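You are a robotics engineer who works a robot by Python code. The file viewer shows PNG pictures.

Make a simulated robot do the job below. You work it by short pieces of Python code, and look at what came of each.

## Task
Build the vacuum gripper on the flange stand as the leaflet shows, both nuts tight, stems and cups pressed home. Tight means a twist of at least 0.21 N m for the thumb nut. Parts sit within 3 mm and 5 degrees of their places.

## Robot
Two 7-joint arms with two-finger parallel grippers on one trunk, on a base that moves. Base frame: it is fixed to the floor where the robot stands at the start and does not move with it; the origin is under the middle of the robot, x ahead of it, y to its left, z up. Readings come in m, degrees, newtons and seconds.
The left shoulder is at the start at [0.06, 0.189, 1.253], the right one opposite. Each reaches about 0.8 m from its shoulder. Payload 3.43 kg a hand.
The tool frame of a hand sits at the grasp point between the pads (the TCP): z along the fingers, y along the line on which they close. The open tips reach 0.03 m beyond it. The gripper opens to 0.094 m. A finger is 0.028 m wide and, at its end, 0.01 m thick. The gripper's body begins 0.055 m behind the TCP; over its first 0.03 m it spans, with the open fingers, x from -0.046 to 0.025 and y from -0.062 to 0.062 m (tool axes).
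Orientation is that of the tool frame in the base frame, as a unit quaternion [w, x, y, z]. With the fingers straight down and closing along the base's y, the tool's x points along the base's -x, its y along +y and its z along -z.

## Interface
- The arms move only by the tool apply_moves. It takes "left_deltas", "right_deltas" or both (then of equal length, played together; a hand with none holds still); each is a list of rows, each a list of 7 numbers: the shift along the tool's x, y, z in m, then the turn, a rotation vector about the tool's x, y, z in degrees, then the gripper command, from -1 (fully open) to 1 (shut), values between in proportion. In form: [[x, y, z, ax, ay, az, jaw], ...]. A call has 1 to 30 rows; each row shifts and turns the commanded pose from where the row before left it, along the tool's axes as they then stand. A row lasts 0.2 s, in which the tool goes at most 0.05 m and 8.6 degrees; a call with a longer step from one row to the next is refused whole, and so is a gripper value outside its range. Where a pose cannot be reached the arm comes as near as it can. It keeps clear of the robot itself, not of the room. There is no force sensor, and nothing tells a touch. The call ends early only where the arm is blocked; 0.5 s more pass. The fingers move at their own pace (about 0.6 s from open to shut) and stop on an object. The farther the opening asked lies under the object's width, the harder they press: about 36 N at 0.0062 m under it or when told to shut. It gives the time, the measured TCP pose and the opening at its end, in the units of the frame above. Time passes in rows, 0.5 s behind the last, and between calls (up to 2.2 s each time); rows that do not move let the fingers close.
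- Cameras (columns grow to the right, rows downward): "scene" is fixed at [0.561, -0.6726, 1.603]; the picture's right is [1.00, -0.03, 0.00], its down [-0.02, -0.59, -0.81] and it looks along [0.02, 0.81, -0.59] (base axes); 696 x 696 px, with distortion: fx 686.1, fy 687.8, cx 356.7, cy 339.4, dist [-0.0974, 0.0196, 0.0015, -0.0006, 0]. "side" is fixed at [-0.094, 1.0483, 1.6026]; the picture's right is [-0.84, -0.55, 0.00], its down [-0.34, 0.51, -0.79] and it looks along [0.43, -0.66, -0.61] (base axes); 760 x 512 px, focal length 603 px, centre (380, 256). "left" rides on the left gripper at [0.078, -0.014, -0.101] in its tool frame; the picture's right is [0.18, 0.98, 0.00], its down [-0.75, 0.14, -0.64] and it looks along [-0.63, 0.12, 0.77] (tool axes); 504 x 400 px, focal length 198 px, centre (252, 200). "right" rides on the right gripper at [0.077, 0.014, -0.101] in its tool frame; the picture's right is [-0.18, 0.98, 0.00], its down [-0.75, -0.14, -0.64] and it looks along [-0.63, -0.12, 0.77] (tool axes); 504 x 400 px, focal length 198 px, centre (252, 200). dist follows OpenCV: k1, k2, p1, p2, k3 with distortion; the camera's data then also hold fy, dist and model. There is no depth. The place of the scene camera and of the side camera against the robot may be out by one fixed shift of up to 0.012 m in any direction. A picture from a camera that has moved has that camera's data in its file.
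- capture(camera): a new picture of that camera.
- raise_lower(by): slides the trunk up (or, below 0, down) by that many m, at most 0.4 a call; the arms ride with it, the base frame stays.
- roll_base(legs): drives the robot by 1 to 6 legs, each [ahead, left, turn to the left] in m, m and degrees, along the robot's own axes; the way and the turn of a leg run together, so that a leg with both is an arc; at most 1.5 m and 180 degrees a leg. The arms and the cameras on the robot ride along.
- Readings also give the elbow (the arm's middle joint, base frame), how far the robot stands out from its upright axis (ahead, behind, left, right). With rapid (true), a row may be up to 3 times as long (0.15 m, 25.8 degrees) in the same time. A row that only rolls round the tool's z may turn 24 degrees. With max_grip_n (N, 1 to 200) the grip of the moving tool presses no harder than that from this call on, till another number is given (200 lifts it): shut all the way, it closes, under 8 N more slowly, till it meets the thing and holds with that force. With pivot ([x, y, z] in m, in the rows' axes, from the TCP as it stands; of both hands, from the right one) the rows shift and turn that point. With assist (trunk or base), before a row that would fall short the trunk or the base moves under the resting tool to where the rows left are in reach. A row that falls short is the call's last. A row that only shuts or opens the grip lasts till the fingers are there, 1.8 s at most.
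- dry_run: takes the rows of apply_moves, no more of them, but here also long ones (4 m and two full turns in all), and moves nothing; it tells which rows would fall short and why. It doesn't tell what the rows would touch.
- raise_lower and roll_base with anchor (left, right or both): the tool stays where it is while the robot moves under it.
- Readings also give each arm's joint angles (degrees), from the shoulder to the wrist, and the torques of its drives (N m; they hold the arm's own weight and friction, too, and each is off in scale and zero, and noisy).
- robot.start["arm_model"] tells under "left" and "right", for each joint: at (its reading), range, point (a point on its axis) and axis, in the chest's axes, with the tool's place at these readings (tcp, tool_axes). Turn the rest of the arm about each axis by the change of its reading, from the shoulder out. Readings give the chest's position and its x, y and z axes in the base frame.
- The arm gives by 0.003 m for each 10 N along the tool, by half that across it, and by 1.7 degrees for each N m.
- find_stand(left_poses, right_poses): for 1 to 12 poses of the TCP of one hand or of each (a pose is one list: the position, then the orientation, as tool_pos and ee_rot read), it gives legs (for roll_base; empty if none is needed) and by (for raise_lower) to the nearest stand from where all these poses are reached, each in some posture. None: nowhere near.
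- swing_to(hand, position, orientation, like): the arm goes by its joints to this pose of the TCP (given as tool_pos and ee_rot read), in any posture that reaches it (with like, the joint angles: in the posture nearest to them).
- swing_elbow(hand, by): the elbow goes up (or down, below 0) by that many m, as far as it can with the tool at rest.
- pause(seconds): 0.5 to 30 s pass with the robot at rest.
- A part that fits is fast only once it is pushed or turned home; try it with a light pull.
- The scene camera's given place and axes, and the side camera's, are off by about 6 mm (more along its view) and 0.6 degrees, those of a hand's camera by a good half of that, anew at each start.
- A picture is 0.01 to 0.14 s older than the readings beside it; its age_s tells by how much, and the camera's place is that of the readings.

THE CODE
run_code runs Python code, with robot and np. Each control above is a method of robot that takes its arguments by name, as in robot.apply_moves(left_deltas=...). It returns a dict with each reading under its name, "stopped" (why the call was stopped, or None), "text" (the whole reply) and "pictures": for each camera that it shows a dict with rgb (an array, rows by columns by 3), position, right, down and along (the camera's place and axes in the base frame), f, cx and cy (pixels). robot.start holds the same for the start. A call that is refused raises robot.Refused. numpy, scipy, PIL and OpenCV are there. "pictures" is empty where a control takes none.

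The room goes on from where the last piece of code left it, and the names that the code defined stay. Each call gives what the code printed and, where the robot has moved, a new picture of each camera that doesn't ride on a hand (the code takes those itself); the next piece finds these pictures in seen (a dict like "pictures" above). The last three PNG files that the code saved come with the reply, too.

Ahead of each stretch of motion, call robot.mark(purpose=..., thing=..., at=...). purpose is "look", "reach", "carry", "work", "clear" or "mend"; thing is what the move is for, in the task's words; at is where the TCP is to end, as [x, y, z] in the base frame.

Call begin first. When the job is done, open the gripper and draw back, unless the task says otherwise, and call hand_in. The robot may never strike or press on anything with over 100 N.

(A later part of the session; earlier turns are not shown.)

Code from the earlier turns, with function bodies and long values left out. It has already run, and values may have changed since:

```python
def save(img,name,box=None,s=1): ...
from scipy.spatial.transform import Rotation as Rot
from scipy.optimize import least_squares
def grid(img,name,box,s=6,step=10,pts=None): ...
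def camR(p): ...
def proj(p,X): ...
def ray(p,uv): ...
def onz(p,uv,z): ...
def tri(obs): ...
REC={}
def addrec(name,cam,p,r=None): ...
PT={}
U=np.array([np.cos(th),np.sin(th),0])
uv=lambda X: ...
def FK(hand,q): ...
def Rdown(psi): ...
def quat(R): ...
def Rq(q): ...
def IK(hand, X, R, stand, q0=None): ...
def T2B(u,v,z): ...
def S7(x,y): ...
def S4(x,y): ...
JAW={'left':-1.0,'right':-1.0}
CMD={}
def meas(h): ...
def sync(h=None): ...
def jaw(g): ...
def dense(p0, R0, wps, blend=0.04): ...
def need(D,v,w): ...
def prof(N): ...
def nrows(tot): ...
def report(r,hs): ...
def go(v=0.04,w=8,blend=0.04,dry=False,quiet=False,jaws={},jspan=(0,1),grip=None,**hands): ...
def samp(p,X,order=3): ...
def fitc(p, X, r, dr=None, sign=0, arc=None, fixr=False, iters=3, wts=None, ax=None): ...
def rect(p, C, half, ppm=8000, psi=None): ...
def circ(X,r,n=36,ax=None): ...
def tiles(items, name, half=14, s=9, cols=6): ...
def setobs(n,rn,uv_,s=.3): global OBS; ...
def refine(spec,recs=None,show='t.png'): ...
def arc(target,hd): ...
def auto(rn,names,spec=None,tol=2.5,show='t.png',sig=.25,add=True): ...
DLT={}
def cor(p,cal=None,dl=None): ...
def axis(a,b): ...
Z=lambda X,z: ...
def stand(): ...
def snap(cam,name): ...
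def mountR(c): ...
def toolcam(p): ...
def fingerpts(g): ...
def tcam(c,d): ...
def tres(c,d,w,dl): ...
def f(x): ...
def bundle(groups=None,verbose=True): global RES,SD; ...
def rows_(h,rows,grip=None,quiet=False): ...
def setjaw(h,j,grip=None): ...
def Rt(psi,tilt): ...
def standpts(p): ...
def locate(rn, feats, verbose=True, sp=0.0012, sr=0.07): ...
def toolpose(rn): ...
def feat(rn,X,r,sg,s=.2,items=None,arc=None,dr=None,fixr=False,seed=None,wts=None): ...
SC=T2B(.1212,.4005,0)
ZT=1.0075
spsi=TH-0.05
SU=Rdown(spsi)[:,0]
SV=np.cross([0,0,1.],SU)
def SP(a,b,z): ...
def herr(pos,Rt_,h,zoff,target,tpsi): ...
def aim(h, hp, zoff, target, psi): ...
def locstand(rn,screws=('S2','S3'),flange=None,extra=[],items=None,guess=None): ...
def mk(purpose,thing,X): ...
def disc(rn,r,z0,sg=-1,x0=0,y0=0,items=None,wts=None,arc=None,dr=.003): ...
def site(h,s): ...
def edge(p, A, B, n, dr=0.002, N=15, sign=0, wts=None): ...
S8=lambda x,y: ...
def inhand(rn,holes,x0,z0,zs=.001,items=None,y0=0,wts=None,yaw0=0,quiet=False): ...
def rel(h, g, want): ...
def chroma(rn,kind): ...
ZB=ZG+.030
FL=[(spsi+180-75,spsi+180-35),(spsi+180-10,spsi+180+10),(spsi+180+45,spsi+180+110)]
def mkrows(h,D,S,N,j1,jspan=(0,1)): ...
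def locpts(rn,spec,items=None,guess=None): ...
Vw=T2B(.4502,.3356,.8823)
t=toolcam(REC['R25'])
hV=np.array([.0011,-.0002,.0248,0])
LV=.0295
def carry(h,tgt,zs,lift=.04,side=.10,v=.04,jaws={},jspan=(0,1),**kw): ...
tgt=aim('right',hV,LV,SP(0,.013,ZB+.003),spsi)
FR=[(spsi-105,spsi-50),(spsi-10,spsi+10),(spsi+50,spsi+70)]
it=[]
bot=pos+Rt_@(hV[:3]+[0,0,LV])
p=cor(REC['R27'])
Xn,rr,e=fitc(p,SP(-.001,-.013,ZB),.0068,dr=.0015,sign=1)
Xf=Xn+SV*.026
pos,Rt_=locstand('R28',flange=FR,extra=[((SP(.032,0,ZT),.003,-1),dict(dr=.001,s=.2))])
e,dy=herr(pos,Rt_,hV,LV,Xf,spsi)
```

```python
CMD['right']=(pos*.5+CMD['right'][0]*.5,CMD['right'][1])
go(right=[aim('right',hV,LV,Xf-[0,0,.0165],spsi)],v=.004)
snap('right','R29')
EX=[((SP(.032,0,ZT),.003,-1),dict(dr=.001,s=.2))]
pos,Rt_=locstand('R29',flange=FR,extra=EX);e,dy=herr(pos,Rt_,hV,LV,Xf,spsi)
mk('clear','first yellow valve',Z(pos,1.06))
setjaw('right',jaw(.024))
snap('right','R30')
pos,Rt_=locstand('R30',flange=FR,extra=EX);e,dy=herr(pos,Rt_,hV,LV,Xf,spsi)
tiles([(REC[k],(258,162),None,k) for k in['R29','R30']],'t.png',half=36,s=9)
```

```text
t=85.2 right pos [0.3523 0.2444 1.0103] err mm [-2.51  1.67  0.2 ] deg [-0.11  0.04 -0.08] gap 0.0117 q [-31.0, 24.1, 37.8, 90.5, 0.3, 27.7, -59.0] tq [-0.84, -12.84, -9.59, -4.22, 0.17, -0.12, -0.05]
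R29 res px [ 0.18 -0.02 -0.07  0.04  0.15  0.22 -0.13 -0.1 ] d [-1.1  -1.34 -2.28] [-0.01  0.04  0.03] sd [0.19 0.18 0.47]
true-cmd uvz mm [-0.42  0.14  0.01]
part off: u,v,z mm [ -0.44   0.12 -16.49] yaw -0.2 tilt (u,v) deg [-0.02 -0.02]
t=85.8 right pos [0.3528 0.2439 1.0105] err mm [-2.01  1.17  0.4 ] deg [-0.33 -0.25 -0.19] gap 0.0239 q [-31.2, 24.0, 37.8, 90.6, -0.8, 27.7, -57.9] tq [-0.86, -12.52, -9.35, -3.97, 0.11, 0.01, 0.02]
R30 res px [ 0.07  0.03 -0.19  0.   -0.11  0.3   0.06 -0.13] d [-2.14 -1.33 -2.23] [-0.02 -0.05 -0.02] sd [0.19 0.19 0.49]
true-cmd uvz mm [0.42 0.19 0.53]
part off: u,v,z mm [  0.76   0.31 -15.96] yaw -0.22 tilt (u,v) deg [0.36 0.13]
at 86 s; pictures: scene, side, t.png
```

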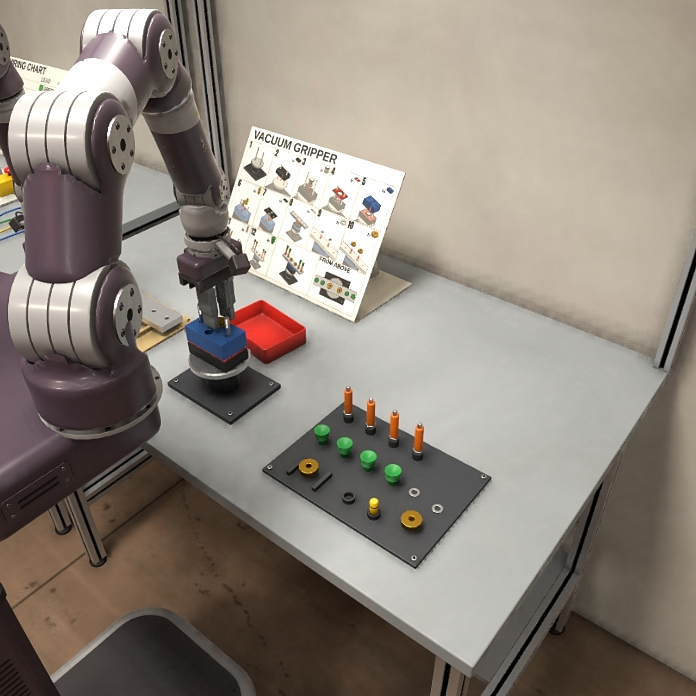

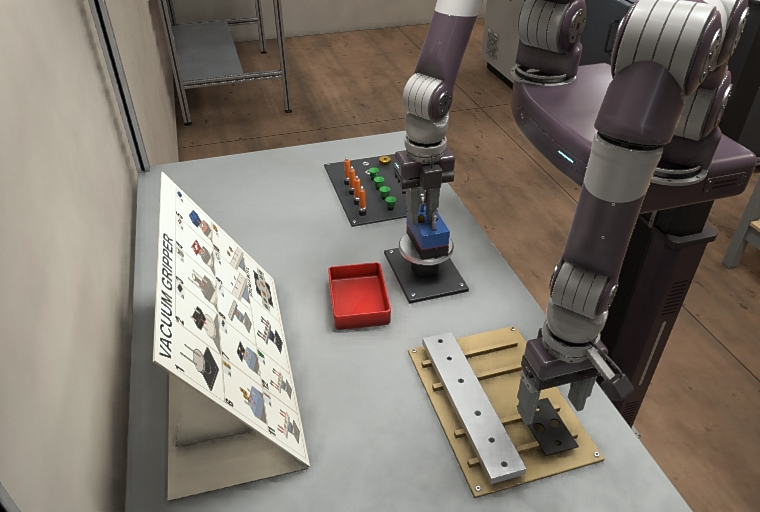

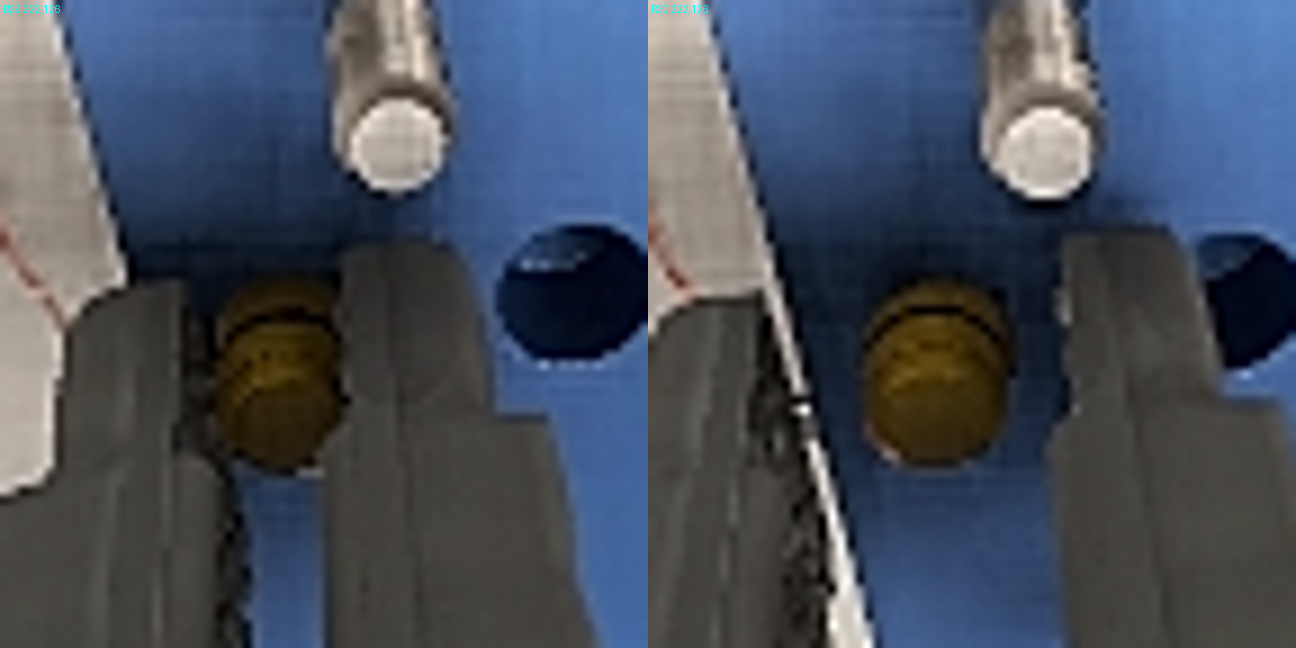

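```python
CMD['right']=(pos*.5+CMD['right'][0]*.5,CMD['right'][1])
def fetch(h,X,psi,zs,g,up=None,v=.04,pre=.045):
    p,R=CMD[h]; R2=Rdown(psi); d=X-p; d[2]=0; L=np.linalg.norm(d); d/=L
    w=[(Z(p,zs),R),(Z(X,max(min(zs,X[2]+.12),X[2]+pre))-d*min(.06,L*.25),R2),(X+[0,0,pre],R2),(X,R2)]
    return go(**{h:w},blend=.03,v=v,jaws={h:jaw(g)},jspan=(.35,1))
Vw=T2B(.4947,.3354,.8823)
mk('reach','second yellow valve',Z(Vw,.907))
site('right','mat');fetch('right',Z(Vw,.907),spsi,1.06,.028)
snap('right','R31');it=[]
pos,Rt_=locpts('R31',[('wa',.008,-1),('wb',.008,-1),('nutB',.0043,1),('M2',.0035,-1),('M3',.0035,-1)],items=it)
print('valve in tool',Rt_.T@(Vw-pos))
hv=disc('R31',.006,.0257,wts=(1,0,-1),arc=[(100,260)],dr=.0015,items=it)
tiles(it,'t.png',half=22,s=7,cols=6)
```

```text
t=89.9 right pos [ 0.5932 -0.0553  0.9077] err mm [-1.87  0.49  0.7 ] deg [ 0.18 -0.19 -0.19] gap 0.0279 q [36.5, 30.1, 50.7, 93.3, 2.0, 5.7, -128.3] tq [-1.05, -11.84, -7.67, -2.13, 0.12, -0.05, 0.01]
R31 res px [ 0.08 -0.22  0.13 -0.02 -0.16  0.26 -0.02 -0.22 -0.01  0.19] d [-0.46 -0.88 -0.23] [ 0.02  0.09 -0.1 ] sd [0.22 0.23 0.22]
true-cmd uvz mm [-0.17  0.2   0.63]
valve in tool [0.0002 0.0003 0.0253]
R31 disc at z0 [ 0.04  0.05 25.7 ] r 5.57 e 0.09 | by size [-6.28 -0.95 35.67]
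at 90 s; pictures: scene, side, t.png
```

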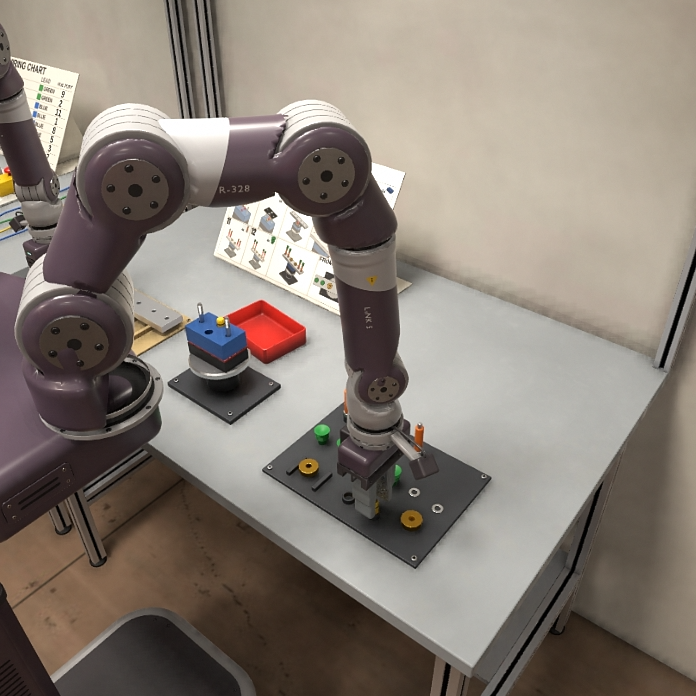

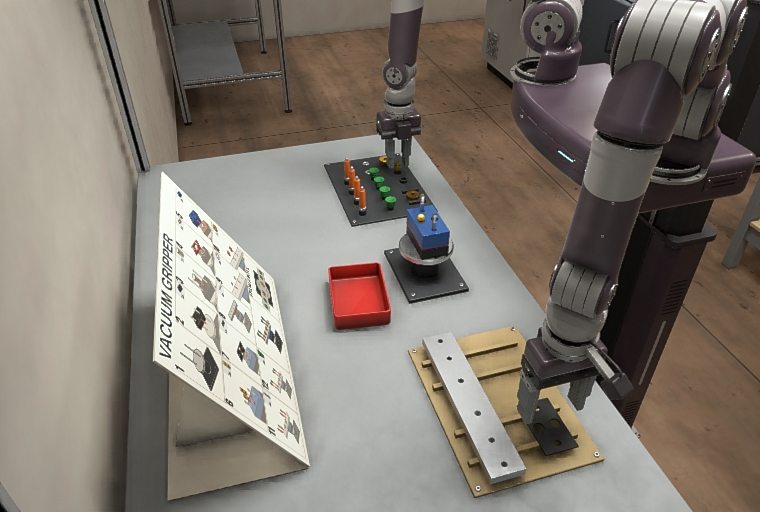

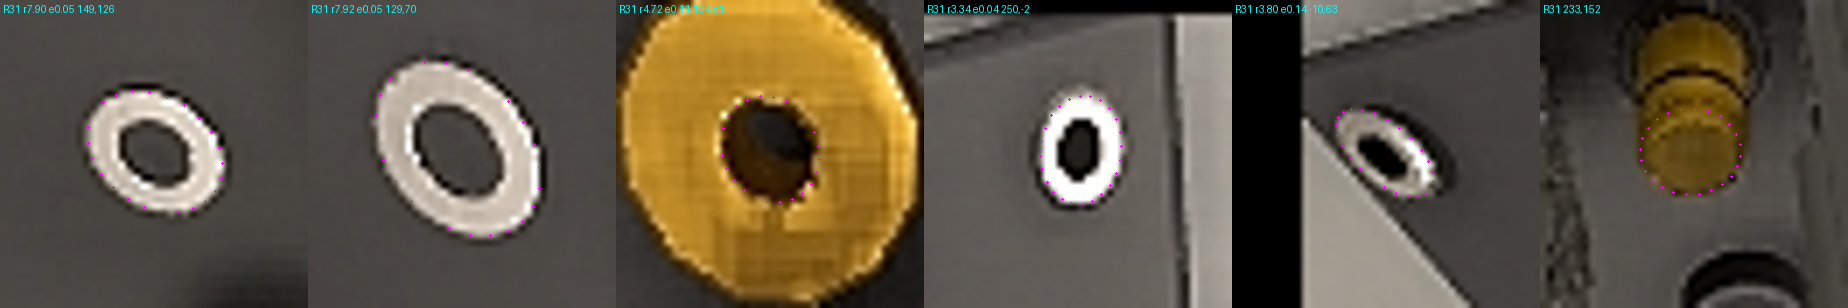

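```python
CMD['right']=(pos,CMD['right'][1])
setjaw('right',1,grip=15)
hV=np.array([.0002,-.0002,.0253,0])
tgt=aim('right',hV,LV,Xn+[0,0,.003],spsi)
mk('carry','second yellow valve',tgt[0]-[0,0,.020])
site('right','stand');carry('right',tgt,1.08)
snap('right','R32')
FR2=[(spsi-105,spsi-50),(spsi+50,spsi+95)]
pos,Rt_=locstand('R32',flange=FR2,extra=EX)
e,dy=herr(pos,Rt_,hV,LV,Xn,spsi)
p=cor(REC['R32'])
print(np.array([edge(p,SP(.042,s*.026,ZB),SP(.02,s*.026,ZB),s*SV) for s in(1,-1)]+[edge(p,SP(.045,-.02,ZB),SP(.045,.02,ZB),SU)])*1000)
q=cor(REC['R27']);print(np.array([edge(q,SP(.042,s*.026,ZB),SP(.02,s*.026,ZB),s*SV) for s in(1,-1)]+[edge(q,SP(.045,-.02,ZB),SP(.045,.02,ZB),SU)])*1000)
bot=pos+Rt_@(hV[:3]+[0,0,LV])
grid(p,'a.png',(190,85,300,215),8,pts=np.r_[proj(p,circ(Xn,.0068)),proj(p,circ(bot,.006,12)),proj(p,circ(SP(.032,0,ZT),.003,12))],step=20)
```

```text
t=91.3 right pos [ 0.5935 -0.0552  0.9075] err mm [-1.56  0.34 -0.13] deg [-0.18  0.19 -0.23] gap 0.0119 q [36.3, 30.4, 50.3, 93.1, -0.2, 6.3, -125.9] tq [-0.6, -11.14, -7.76, -2.67, 0.19, -0.1, -0.05]
t=95.3 right pos [0.3355 0.2227 1.0282] err mm [-3.45  0.6  -1.9 ] deg [-0.04 -0.11 -0.08] gap 0.0119 q [-33.1, 18.6, 37.5, 97.2, -0.3, 26.6, -56.5] tq [-0.62, -11.42, -8.92, -3.8, 0.17, -0.05, -0.07]
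R32 res px [ 0.11 -0.   -0.11  0.05 -0.13 -0.11  0.03 -0.01] d [-0.68 -1.8  -1.49] [ 0.02 -0.02 -0.01] sd [0.22 0.21 0.52]
true-cmd uvz mm [ 0.13  0.48 -2.08]
part off: u,v,z mm [0.27 0.56 0.92] yaw -0.17 tilt (u,v) deg [0.14 0.09]
[[-0.65    0.4492]
 [ 0.55    0.1526]
 [-1.05    0.0884]]
[[-0.5     0.1274]
 [ 0.2     0.1839]
 [-1.15    0.1075]]
at 95 s; pictures: scene, side, a.png
```

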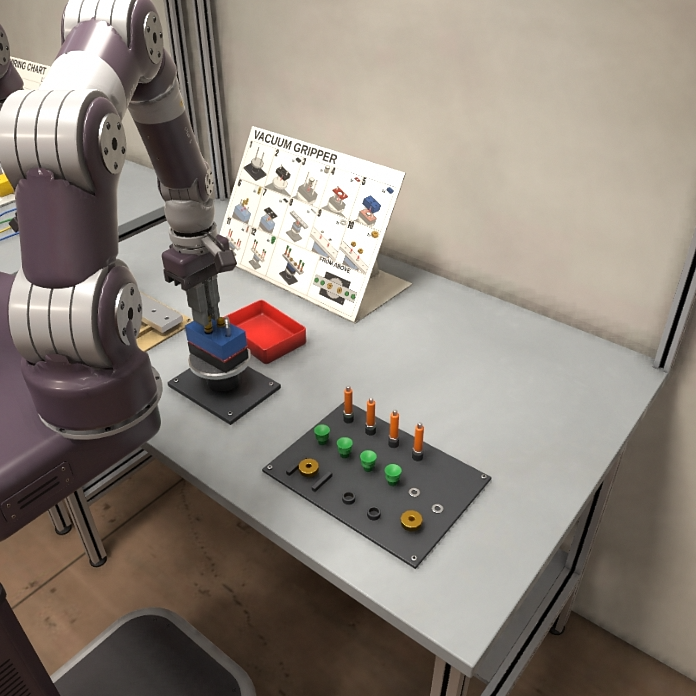

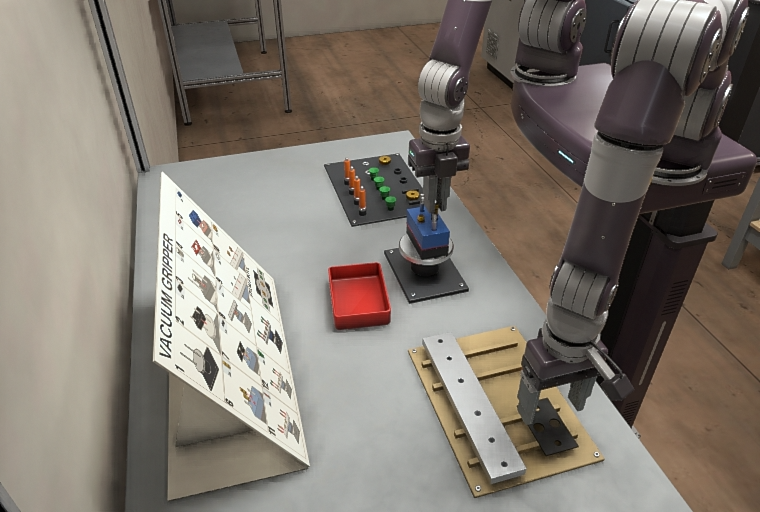

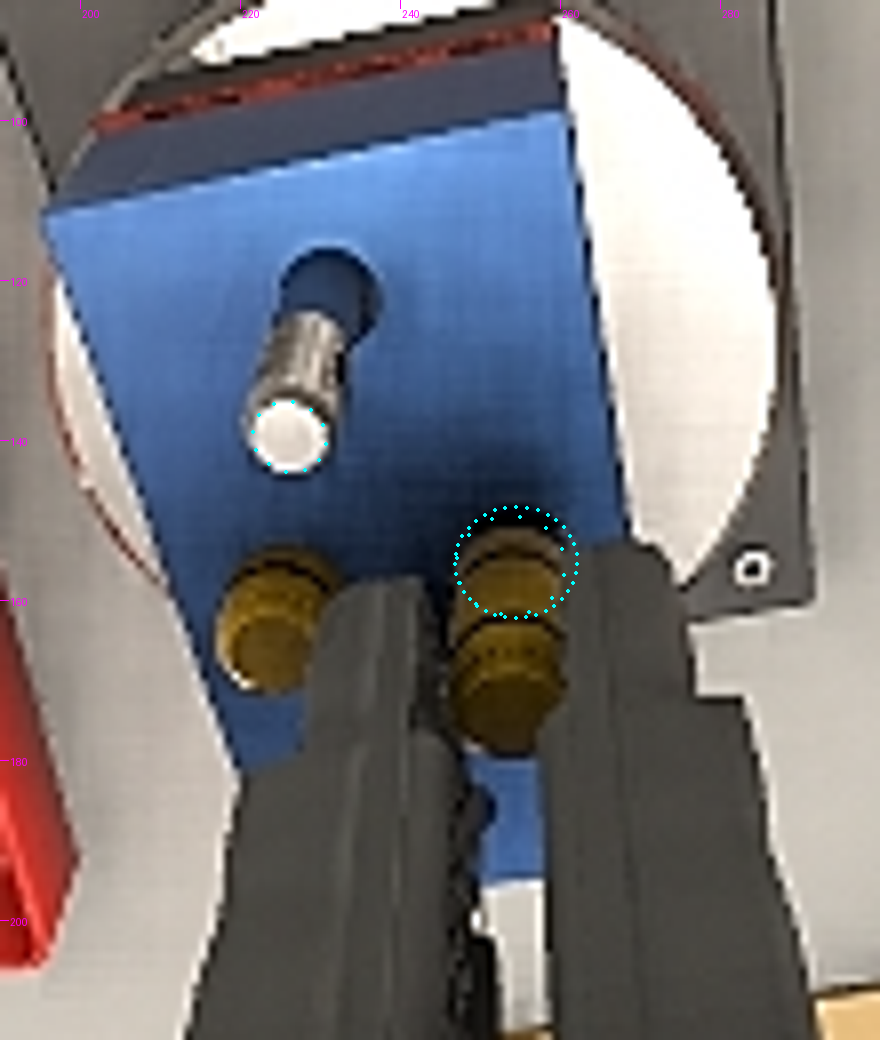

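```python
CMD['right']=(pos,Rt_);Xn2=Xn-SV*.0002
go(right=[aim('right',hV,LV,Xn2+[0,0,.001],spsi),aim('right',hV,LV,Xn2-[0,0,.005],spsi),aim('right',hV,LV,Xn2-[0,0,.0165],spsi)],v=.003,blend=.0003)
snap('right','R33')
pos,Rt_=locstand('R33',flange=FR2,extra=EX);e,dy=herr(pos,Rt_,hV,LV,Xn,spsi)
if e[2]<-.0145:
    mk('clear','second yellow valve',Z(pos,1.06))
    setjaw('right',jaw(.0165))
snap('right','R34')
tiles([(REC[k],(248,162),None,k) for k in['R33','R34']],'t.png',half=36,s=9)
```

```text
t=97.2 right pos [0.3357 0.2226 1.0124] err mm [-3.12  0.65  1.8 ] deg [-0.08 -0.22 -0.08] gap 0.0119 q [-33.3, 20.8, 38.6, 96.3, -0.4, 24.3, -56.2] tq [-0.87, -11.35, -9.19, -4.02, 0.25, 0.12, -0.07]
R33 res px [ 0.05  0.02 -0.22  0.11  0.25  0.6  -0.02 -0.29] d [-1.5  -1.69 -0.31] [-0.08 -0.01 -0.03] sd [0.2  0.23 0.51]
true-cmd uvz mm [-0.2  -0.21  1.25]
part off: u,v,z mm [ -0.02  -0.24 -15.25] yaw -0.27 tilt (u,v) deg [0.19 0.18]
t=97.8 right pos [0.3347 0.2233 1.0125] err mm [-4.12  1.35  1.9 ] deg [-0.08 -0.22  0.39] gap 0.0168 q [-33.3, 20.7, 38.6, 96.4, -0.4, 24.4, -56.6] tq [-0.83, -11.56, -9.03, -3.94, 0.15, 0.05, -0.05]
at 98 s; pictures: scene, side, t.png
```

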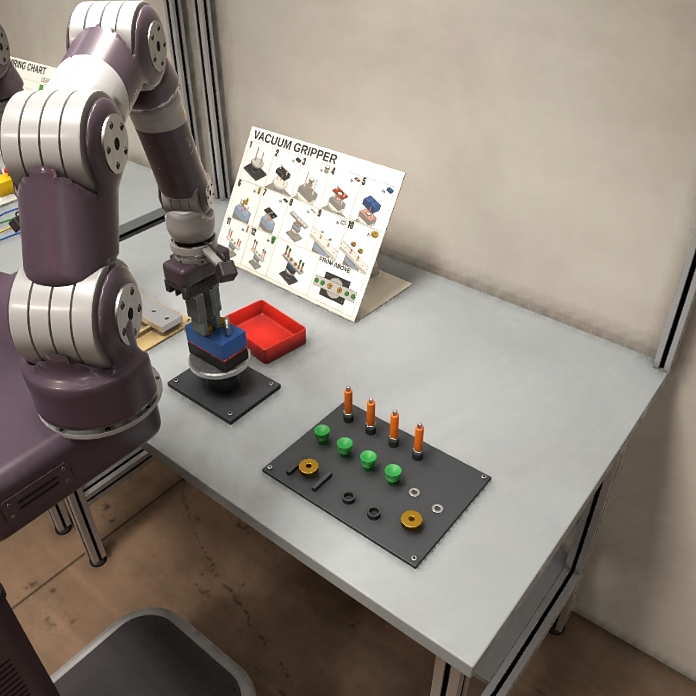

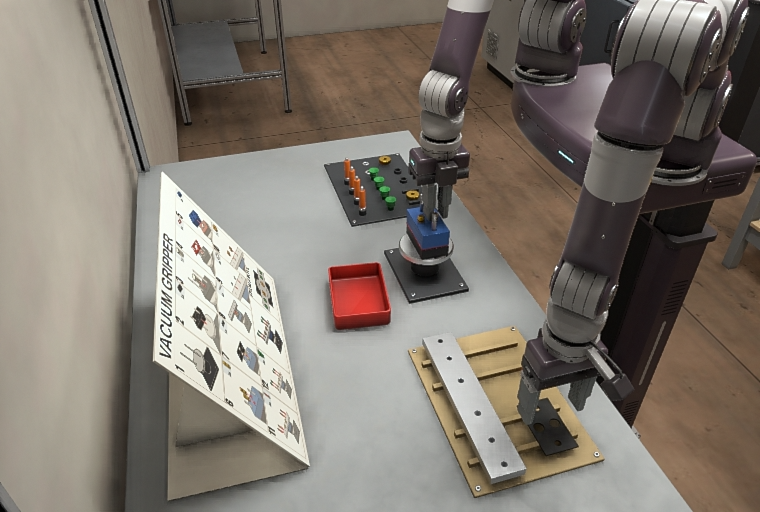

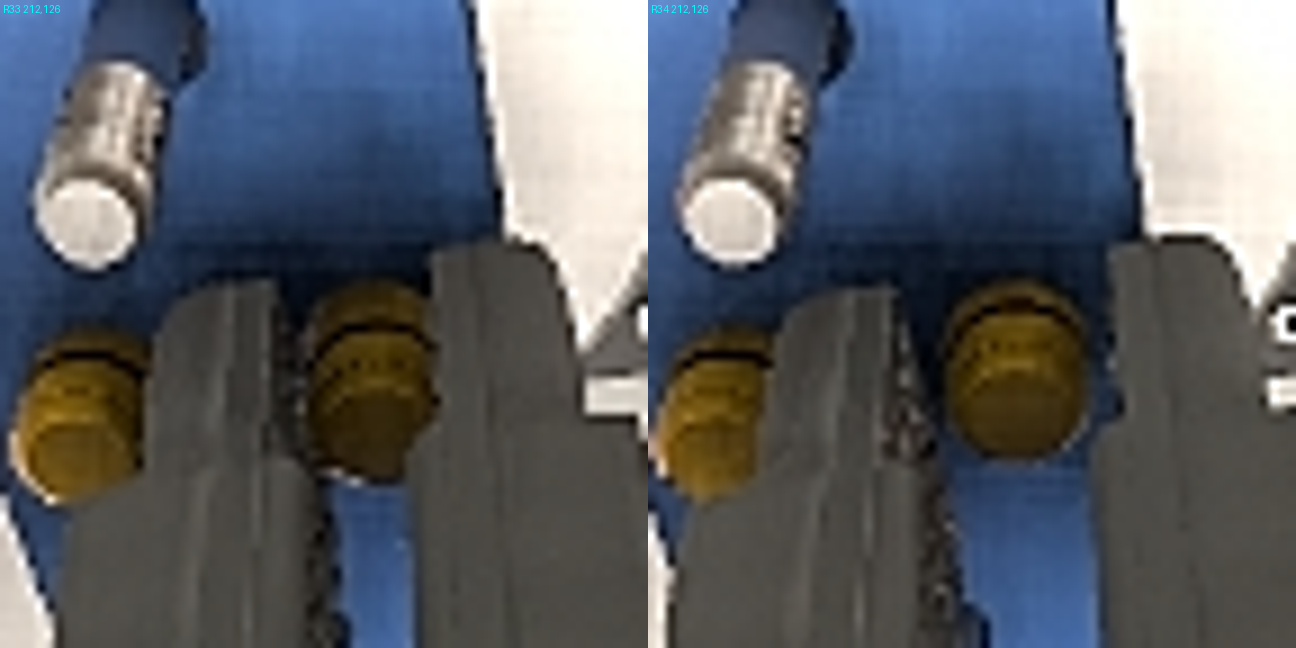

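```python
CMD['right']=(pos*.5+CMD['right'][0]*.5,CMD['right'][1])
HG=[(.032,0,.0043,-1),(-.032,0,.0043,-1),(0,.013,.007,-1),(0,-.013,.007,-1)]
it=[];g=inhand(chroma('L16','wood'),HG,0,.0645,items=it,zs=.002)
tiles(it,'t.png',half=18,s=7)
pg,Rg=rel('left',g,[0,0,.0275]);print(pg)
Wa=PT['wa'].copy();print(uv(Wa),uv(PT['wb']))
site('right','mat');p,R=CMD['right'];R2=Rdown(spsi)
mk('reach','black gasket',pg)
go(right=[(Z(p,1.065),R),(Z(Wa,1.04)-U*.09,R2),(Z(Wa,.97),R2),(Z(Wa,.925),R2)],left=[(pg+[0,0,.02],Rg),(pg,Rg)],jaws={'right':jaw(.03),'left':jaw(.064)},jspan=(.35,1),blend=.03)
snap('left','L17');snap('right','R35')
g=inhand(chroma('L17','wood'),HG,0,.0275,items=it,zs=.002)
save(REC['L17'],'a.png',(150,70,360,260),5);save(REC['R35'],'b.png',s=2)
```

```text
L16wood in hand mm [ 1.9   1.05 63.64] yaw -0.32 res px [ 0.08  0.14  0.13  0.05  0.02 -0.08 -0.28 -0.11]
[0.0106 0.4562 0.8939]
[0.516  0.4035 0.8547] [0.5586 0.399  0.8546]
t=101.9 right pos [ 0.6548 -0.0169  0.9281] err mm [-0.03 -0.06  3.1 ] deg [0.29 0.14 0.28] gap 0.0301 q [33.2, 36.7, 40.3, 84.8, 1.1, 18.2, -124.5] tq [-1.0, -13.83, -8.72, -3.15, 0.12, -0.01, -0.01]
t=101.9 left pos [0.0102 0.4548 0.8931] err mm [-0.36 -1.44 -0.76] deg [-0.22  0.08 -0.07] gap 0.0638 q [38.9, 43.7, 35.1, 92.9, 0.8, 8.3, -129.5] tq [-0.77, -11.91, -8.3, -0.96, -0.08, 0.08, 0.0]
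L17wood in hand mm [ 0.41 -0.49 27.14] yaw 0.19 res px [ 0.22 -0.05  0.09 -0.14 -0.15 -0.13 -0.17  0.83]
at 102 s; pictures: scene, side, t.png, a.png, b.png
```

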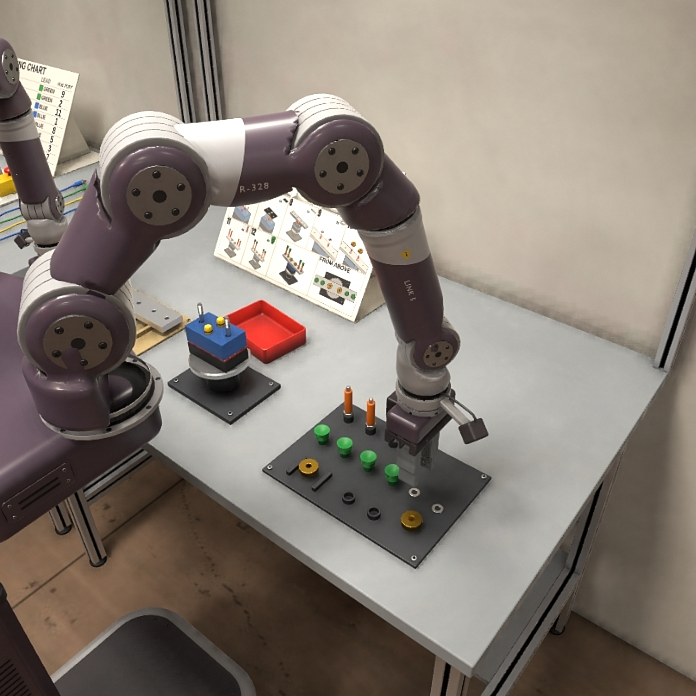

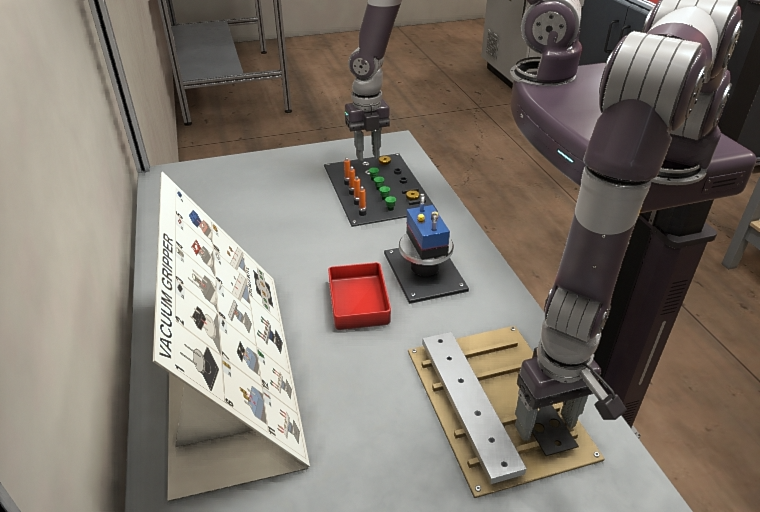

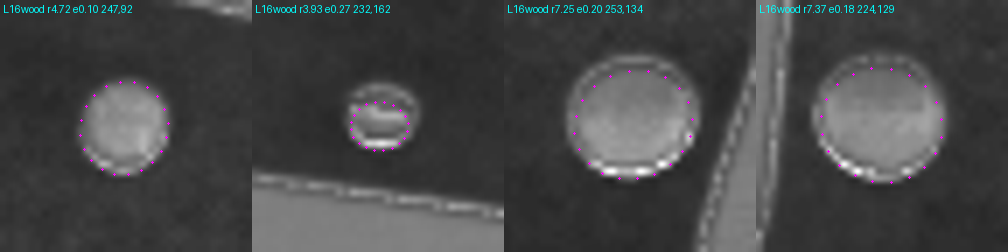

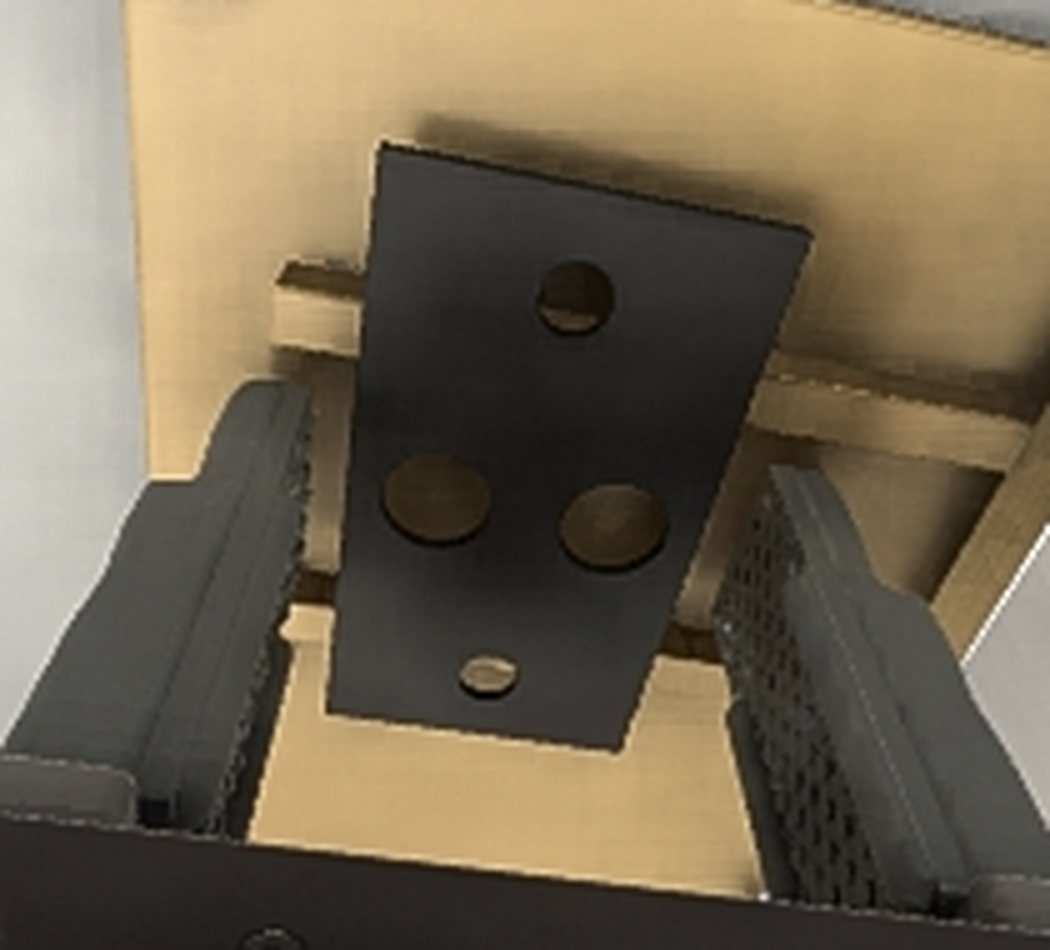

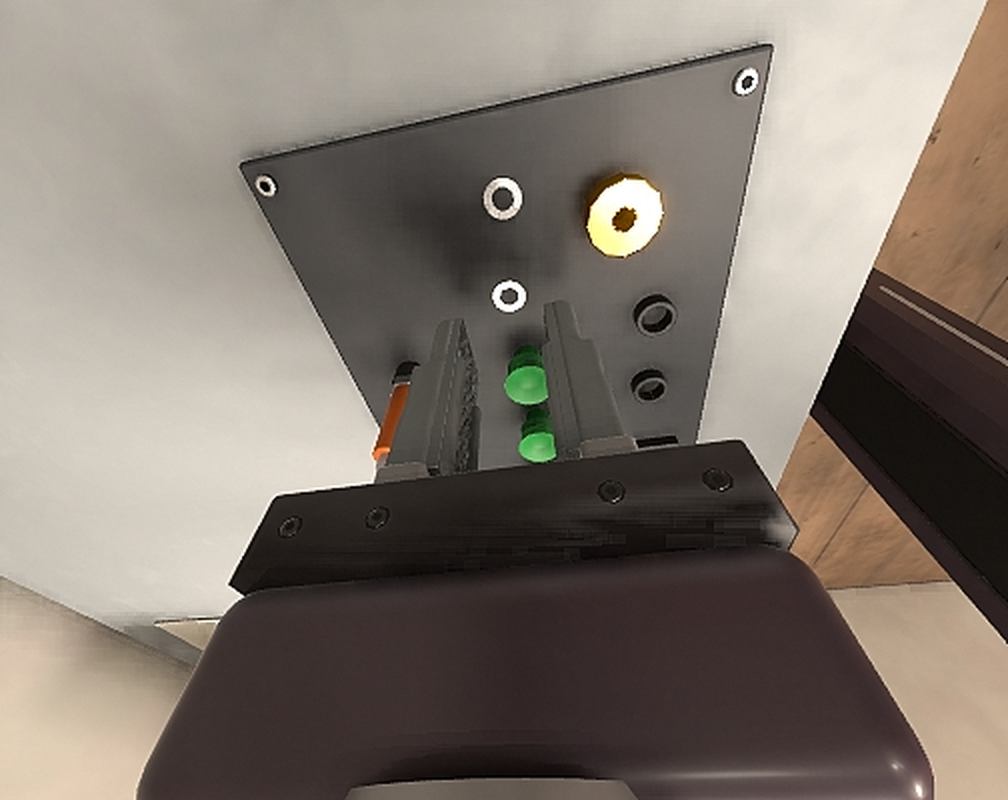

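```python
def rectfit(rn,x0,hx,hy,th_,zs=.001,sign=0,xr=((.043,.018),(-.018,-.043)),ends=(1,-1),yr=.02):
    p=toolcam(REC[rn]); x=np.array(x0,float)
    for k in range(3):
        Rz=Rot.from_euler('z',x[3]).apply; ob=[]
        segs=[([a,s*hy,0],[b,s*hy,0],[0,s,0]) for s in(1,-1) for a,b in xr]+[([s*hx,a,th_*(s>0)],[s*hx,b,th_*(s>0)],[s,0,0]) for s in ends for a,b in((-yr,0),(0,yr))]
        for A_,B_,n in segs:
            o,sd_=edge(p,x[:3]+Rz(A_),x[:3]+Rz(B_),Rz(n),dr=.002 if k==0 else .0012,sign=sign)
            m=(np.array(A_)+B_)/2; ob.append((m,np.array(n,float),proj(p,x[:3]+Rz(m+o*np.array(n))),sd_))
        def f(y):
            r=[];Ry=Rot.from_euler('z',y[3])
            for m,n,px,sd_ in ob:
                X=onz(p,px,y[2]+m[2]); r.append(((Ry.inv().apply(X-y[:3])-m)@n-y[4])/(.0001+sd_*.5))
            return np.r_[r,(y[2]-x0[2])/zs,y[4]/.00015]
        s=least_squares(f,np.r_[x,0],x_scale=.001,loss='soft_l1',f_scale=2); x=s.x[:4]
    print(rn,'rect mm',np.round(x[:3]*1000,2),'yaw',round(np.degrees(x[3]),2),'bias',round(s.x[4]*1000,2),'res',np.round(s.fun[:-2],1)); return x
print('red check');rectfit('R19red',[0,0,.0244,0],.045,.026,.0015,sign=-1)
rectfit('L17',[0,0,.0265,0],.045,.026,.0015,sign=1)
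setjaw('left',1,grip=12)
snap('left','L18')
gG=rectfit('L18',[0,0,.0265,0],.045,.026,.0015,sign=1);g2=inhand(chroma('L18','wood'),HG,0,.0272,zs=.002)
```

```text
red check
R19red rect mm [-0.01 -0.23 24.4 ] yaw 0.13 bias -0.0 res [ 0.4 -0.4  0.5 -0.5  0.1 -0.1 -0.1  0. ]
L17 rect mm [ 0.45 -0.48 27.76] yaw 0.32 bias -0.05 res [ 0.4 -0.2  0.3 -0.1 -0.2 -0.1 -0.2 -0.2]
t=103.1 left pos [0.0105 0.4543 0.8949] err mm [-0.06 -1.94  1.04] deg [-0.11  0.04 -0.07] gap 0.0519 q [38.8, 43.5, 35.2, 93.1, 0.0, 8.1, -128.6] tq [-0.96, -11.36, -8.63, -1.1, -0.09, 0.14, 0.04]
L18 rect mm [ 0.29  0.21 27.92] yaw -0.16 bias -0.09 res [ 0.  -0.4 -0.  -0.4 -0.2  0.   0.  -0.2]
L18wood in hand mm [ 0.19  0.28 27.53] yaw -0.39 res px [ 0.15 -0.09  0.02 -0.08 -0.17 -0.12 -0.03  0.78]
at 103 s; pictures: scene, side
```

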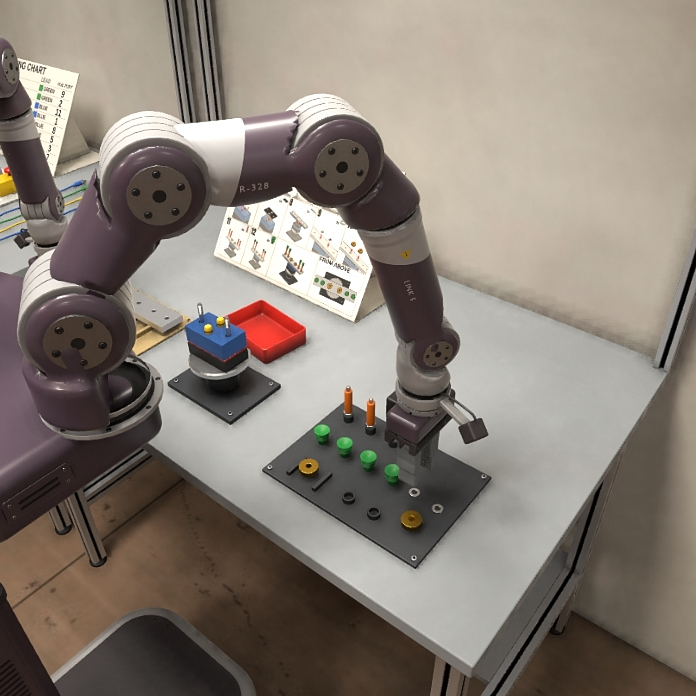

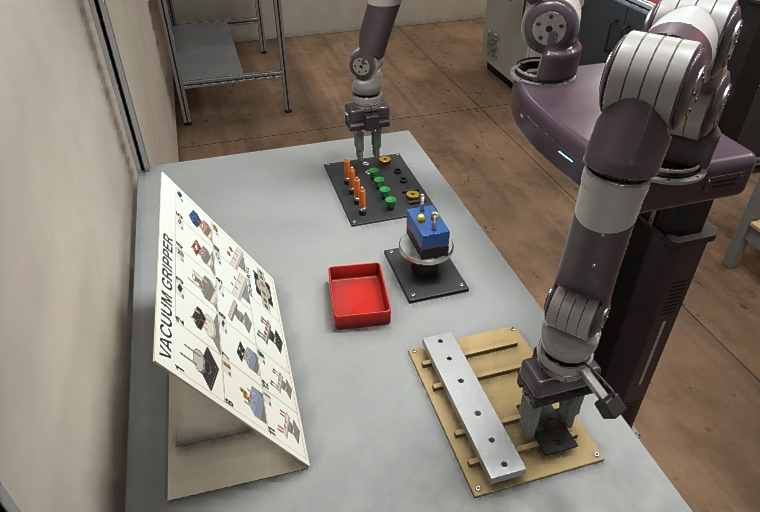

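```python
gG=np.array([.0003,.00025,.0278,np.radians(-.1)])
tgt=aim('left',gG,.0015,SP(0,0,ZT+.005),spsi+180)
mk('carry','black gasket',Z(tgt[0],ZB+.033))
carry('left',tgt,1.065,v=.035)
snap('left','L19')
g2=rectfit('L19',gG,.045,.026,.0015,zs=.0005)
EXL=[((SP(-.032,0,ZT),.003,-1),dict(dr=.001,s=.25,arc=[(spsi-120,spsi+120)]))]
pos,Rt_=locstand('L19',screws=('S1','S4'),flange=FL);e,dy=herr(pos,Rt_,gG,.0015,SP(0,0,ZT),spsi)
pos,Rt_=locstand('L19',screws=('S1','S4'),flange=FL,extra=EXL);e,dy=herr(pos,Rt_,gG,.0015,SP(0,0,ZT),spsi)
p=cor(REC['L19'])
grid(p,'a.png',(195,80,325,230),7,pts=np.r_[proj(p,circ(SP(-.032,0,ZT),.003,12)),proj(p,circ(SP(.032,0,ZT),.003,12)),proj(p,circ(pos+Rt_@(gG[:3]+[.032,0,0]),.0047,16))],step=20)
```

```text
t=107.6 left pos [0.3487 0.2307 1.0417] err mm [ 0.39 -0.9  -0.1 ] deg [ 0.29  0.14 -0.13] gap 0.0519 q [-31.0, 23.0, 27.2, 102.5, -0.3, 27.2, -58.9] tq [-0.58, -10.18, -9.13, -2.17, -0.02, 0.05, -0.02]
L19 rect mm [-0.34  0.29 28.44] yaw 0.04 bias -0.09 res [ 0.4 -0.   0.3  0.1 -0.8 -0.5 -0.2 -0.8]
L19 res px [ 0.02 -0.15  0.05  0.13 -0.08  0.06] d [ 0.57  0.52 -0.98] [ 0.   -0.01  0.04] sd [0.34 0.41 0.53]
true-cmd uvz mm [ 1.21  0.11 -0.66]
part off: u,v,z mm [1.14 0.18 4.34] yaw -0.05 tilt (u,v) deg [-0.14  0.13]
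L19 res px [-0.05 -0.1   0.13  0.21 -0.1   0.3   0.01 -0.26] d [ 0.59 -0.07 -0.77] [-0.05 -0.01  0.04] sd [0.23 0.28 0.54]
true-cmd uvz mm [ 0.98  0.1  -1.12]
part off: u,v,z mm [0.94 0.17 3.88] yaw -0.04 tilt (u,v) deg [-0.08  0.14]
at 108 s; pictures: scene, side, a.png
```

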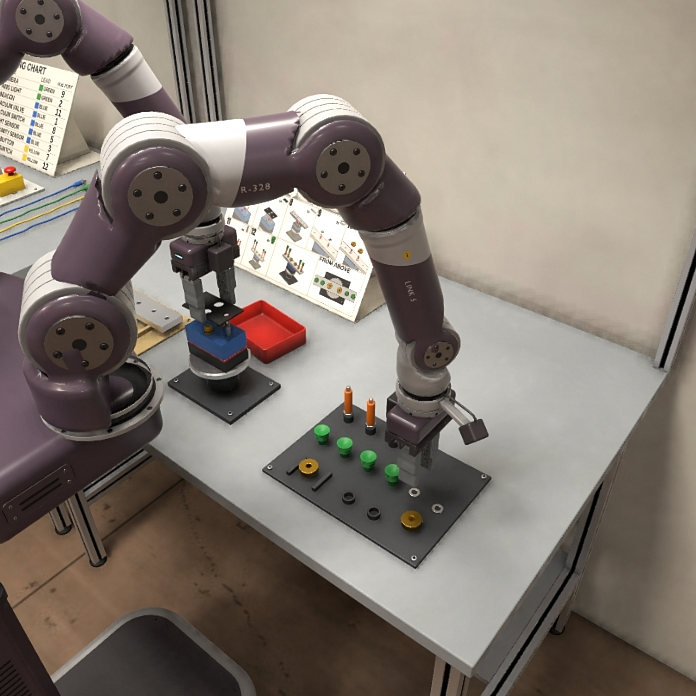

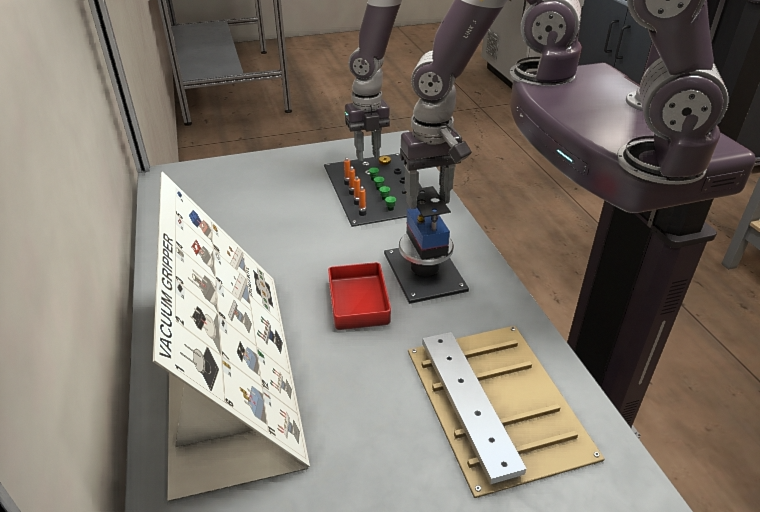

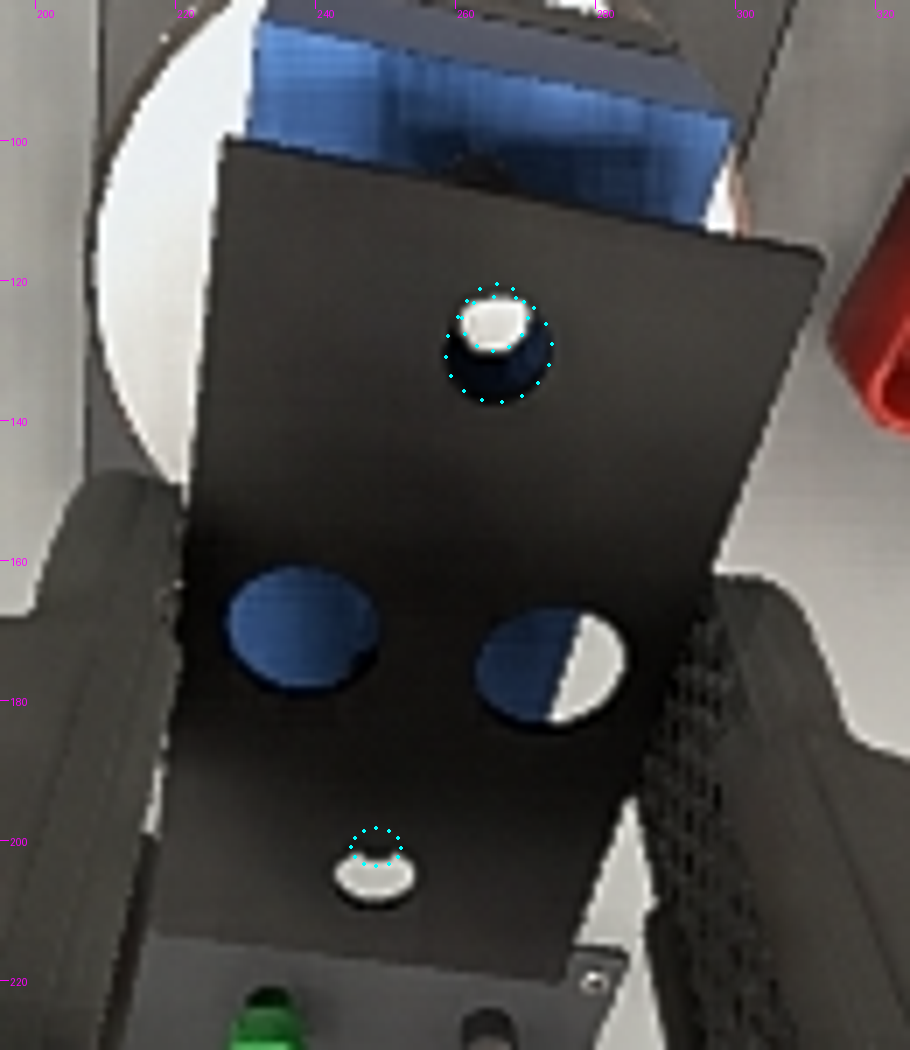

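```python
CMD['left']=(pos,Rt_)
go(left=[aim('left',gG,.0015,SP(0,0,ZT+.002),spsi+180),aim('left',gG,.0015,SP(0,0,ZT-.006),spsi+180)],v=.003,blend=.001)
snap('left','L20')
ed=lambda rn:edge(toolcam(REC[rn]),gG[:3]+[.045,.008,.0015],gG[:3]+[.045,.02,.0015],[1,0,0],sign=1)
print(ed('L19'),ed('L20'))
pos,Rt_=locstand('L20',screws=('S1','S4'),flange=FL,extra=EXL);e,dy=herr(pos,Rt_,gG,.0015,SP(0,0,ZT),spsi)
if abs(ed('L19')[0]-ed('L20')[0])<.0004:
    CMD['left']=(pos*.5+CMD['left'][0]*.5,CMD['left'][1])
    go(left=[aim('left',gG,.0015,SP(-.0002,-.0001,ZB+.016),spsi+180),aim('left',gG,.0015,SP(-.0002,-.0001,ZB+.0038),spsi+180)],v=.005,blend=.001)
    snap('left','L21');print(ed('L21'))
    pos,Rt_=locstand('L21',screws=('S1','S4'),flange=FL,extra=EXL);e,dy=herr(pos,Rt_,gG,.0015,SP(0,0,ZB),spsi)
    tiles([(REC[k],(262,165),None,k) for k in['L20','L21']],'t.png',half=70,s=5)
else: tiles([(REC[k],(262,165),None,k) for k in['L20']],'t.png',half=70,s=5)
```

```text
t=109.0 left pos [0.3465 0.23   1.0315] err mm [-1.81 -1.6   0.7 ] deg [0.25 0.03 0.13] gap 0.0519 q [-30.9, 23.9, 28.0, 102.3, -0.4, 25.7, -58.8] tq [-1.03, -10.74, -8.9, -2.12, -0.07, 0.15, 0.03]
(-0.00010000000000000005, 0.00011756794725698935) (5.000000000000013e-05, 0.0009048879611433796)
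L20 res px [-0.01 -0.09  0.13  0.16 -0.14  0.27 -0.   -0.22] d [ 0.94 -0.26 -0.75] [-0.04  0.    0.05] sd [0.22 0.25 0.51]
true-cmd uvz mm [-0.62 -0.86  1.3 ]
part off: u,v,z mm [-0.64 -0.79 -4.7 ] yaw 0.02 tilt (u,v) deg [-0.03  0.14]
t=110.9 left pos [0.3473 0.2313 1.0072] err mm [-0.8  -0.35  1.8 ] deg [ 0.19  0.18 -0.09] gap 0.0519 q [-30.9, 27.5, 29.6, 100.6, -0.4, 22.3, -58.9] tq [-0.41, -10.92, -8.89, -2.02, -0.06, 0.04, 0.0]
(0.0, 0.0005496867794986119)
L21 res px [-0.08  0.01  0.16  0.1  -0.02  0.33 -0.02 -0.3 ] d [ 1.65 -1.3  -0.16] [-0.06  0.02  0.02] sd [0.18 0.21 0.44]
true-cmd uvz mm [-0.23 -0.21  0.64]
part off: u,v,z mm [-0.46 -0.24  4.44] yaw -0.02 tilt (u,v) deg [-0.06  0.13]
at 111 s; pictures: scene, side, t.png
```

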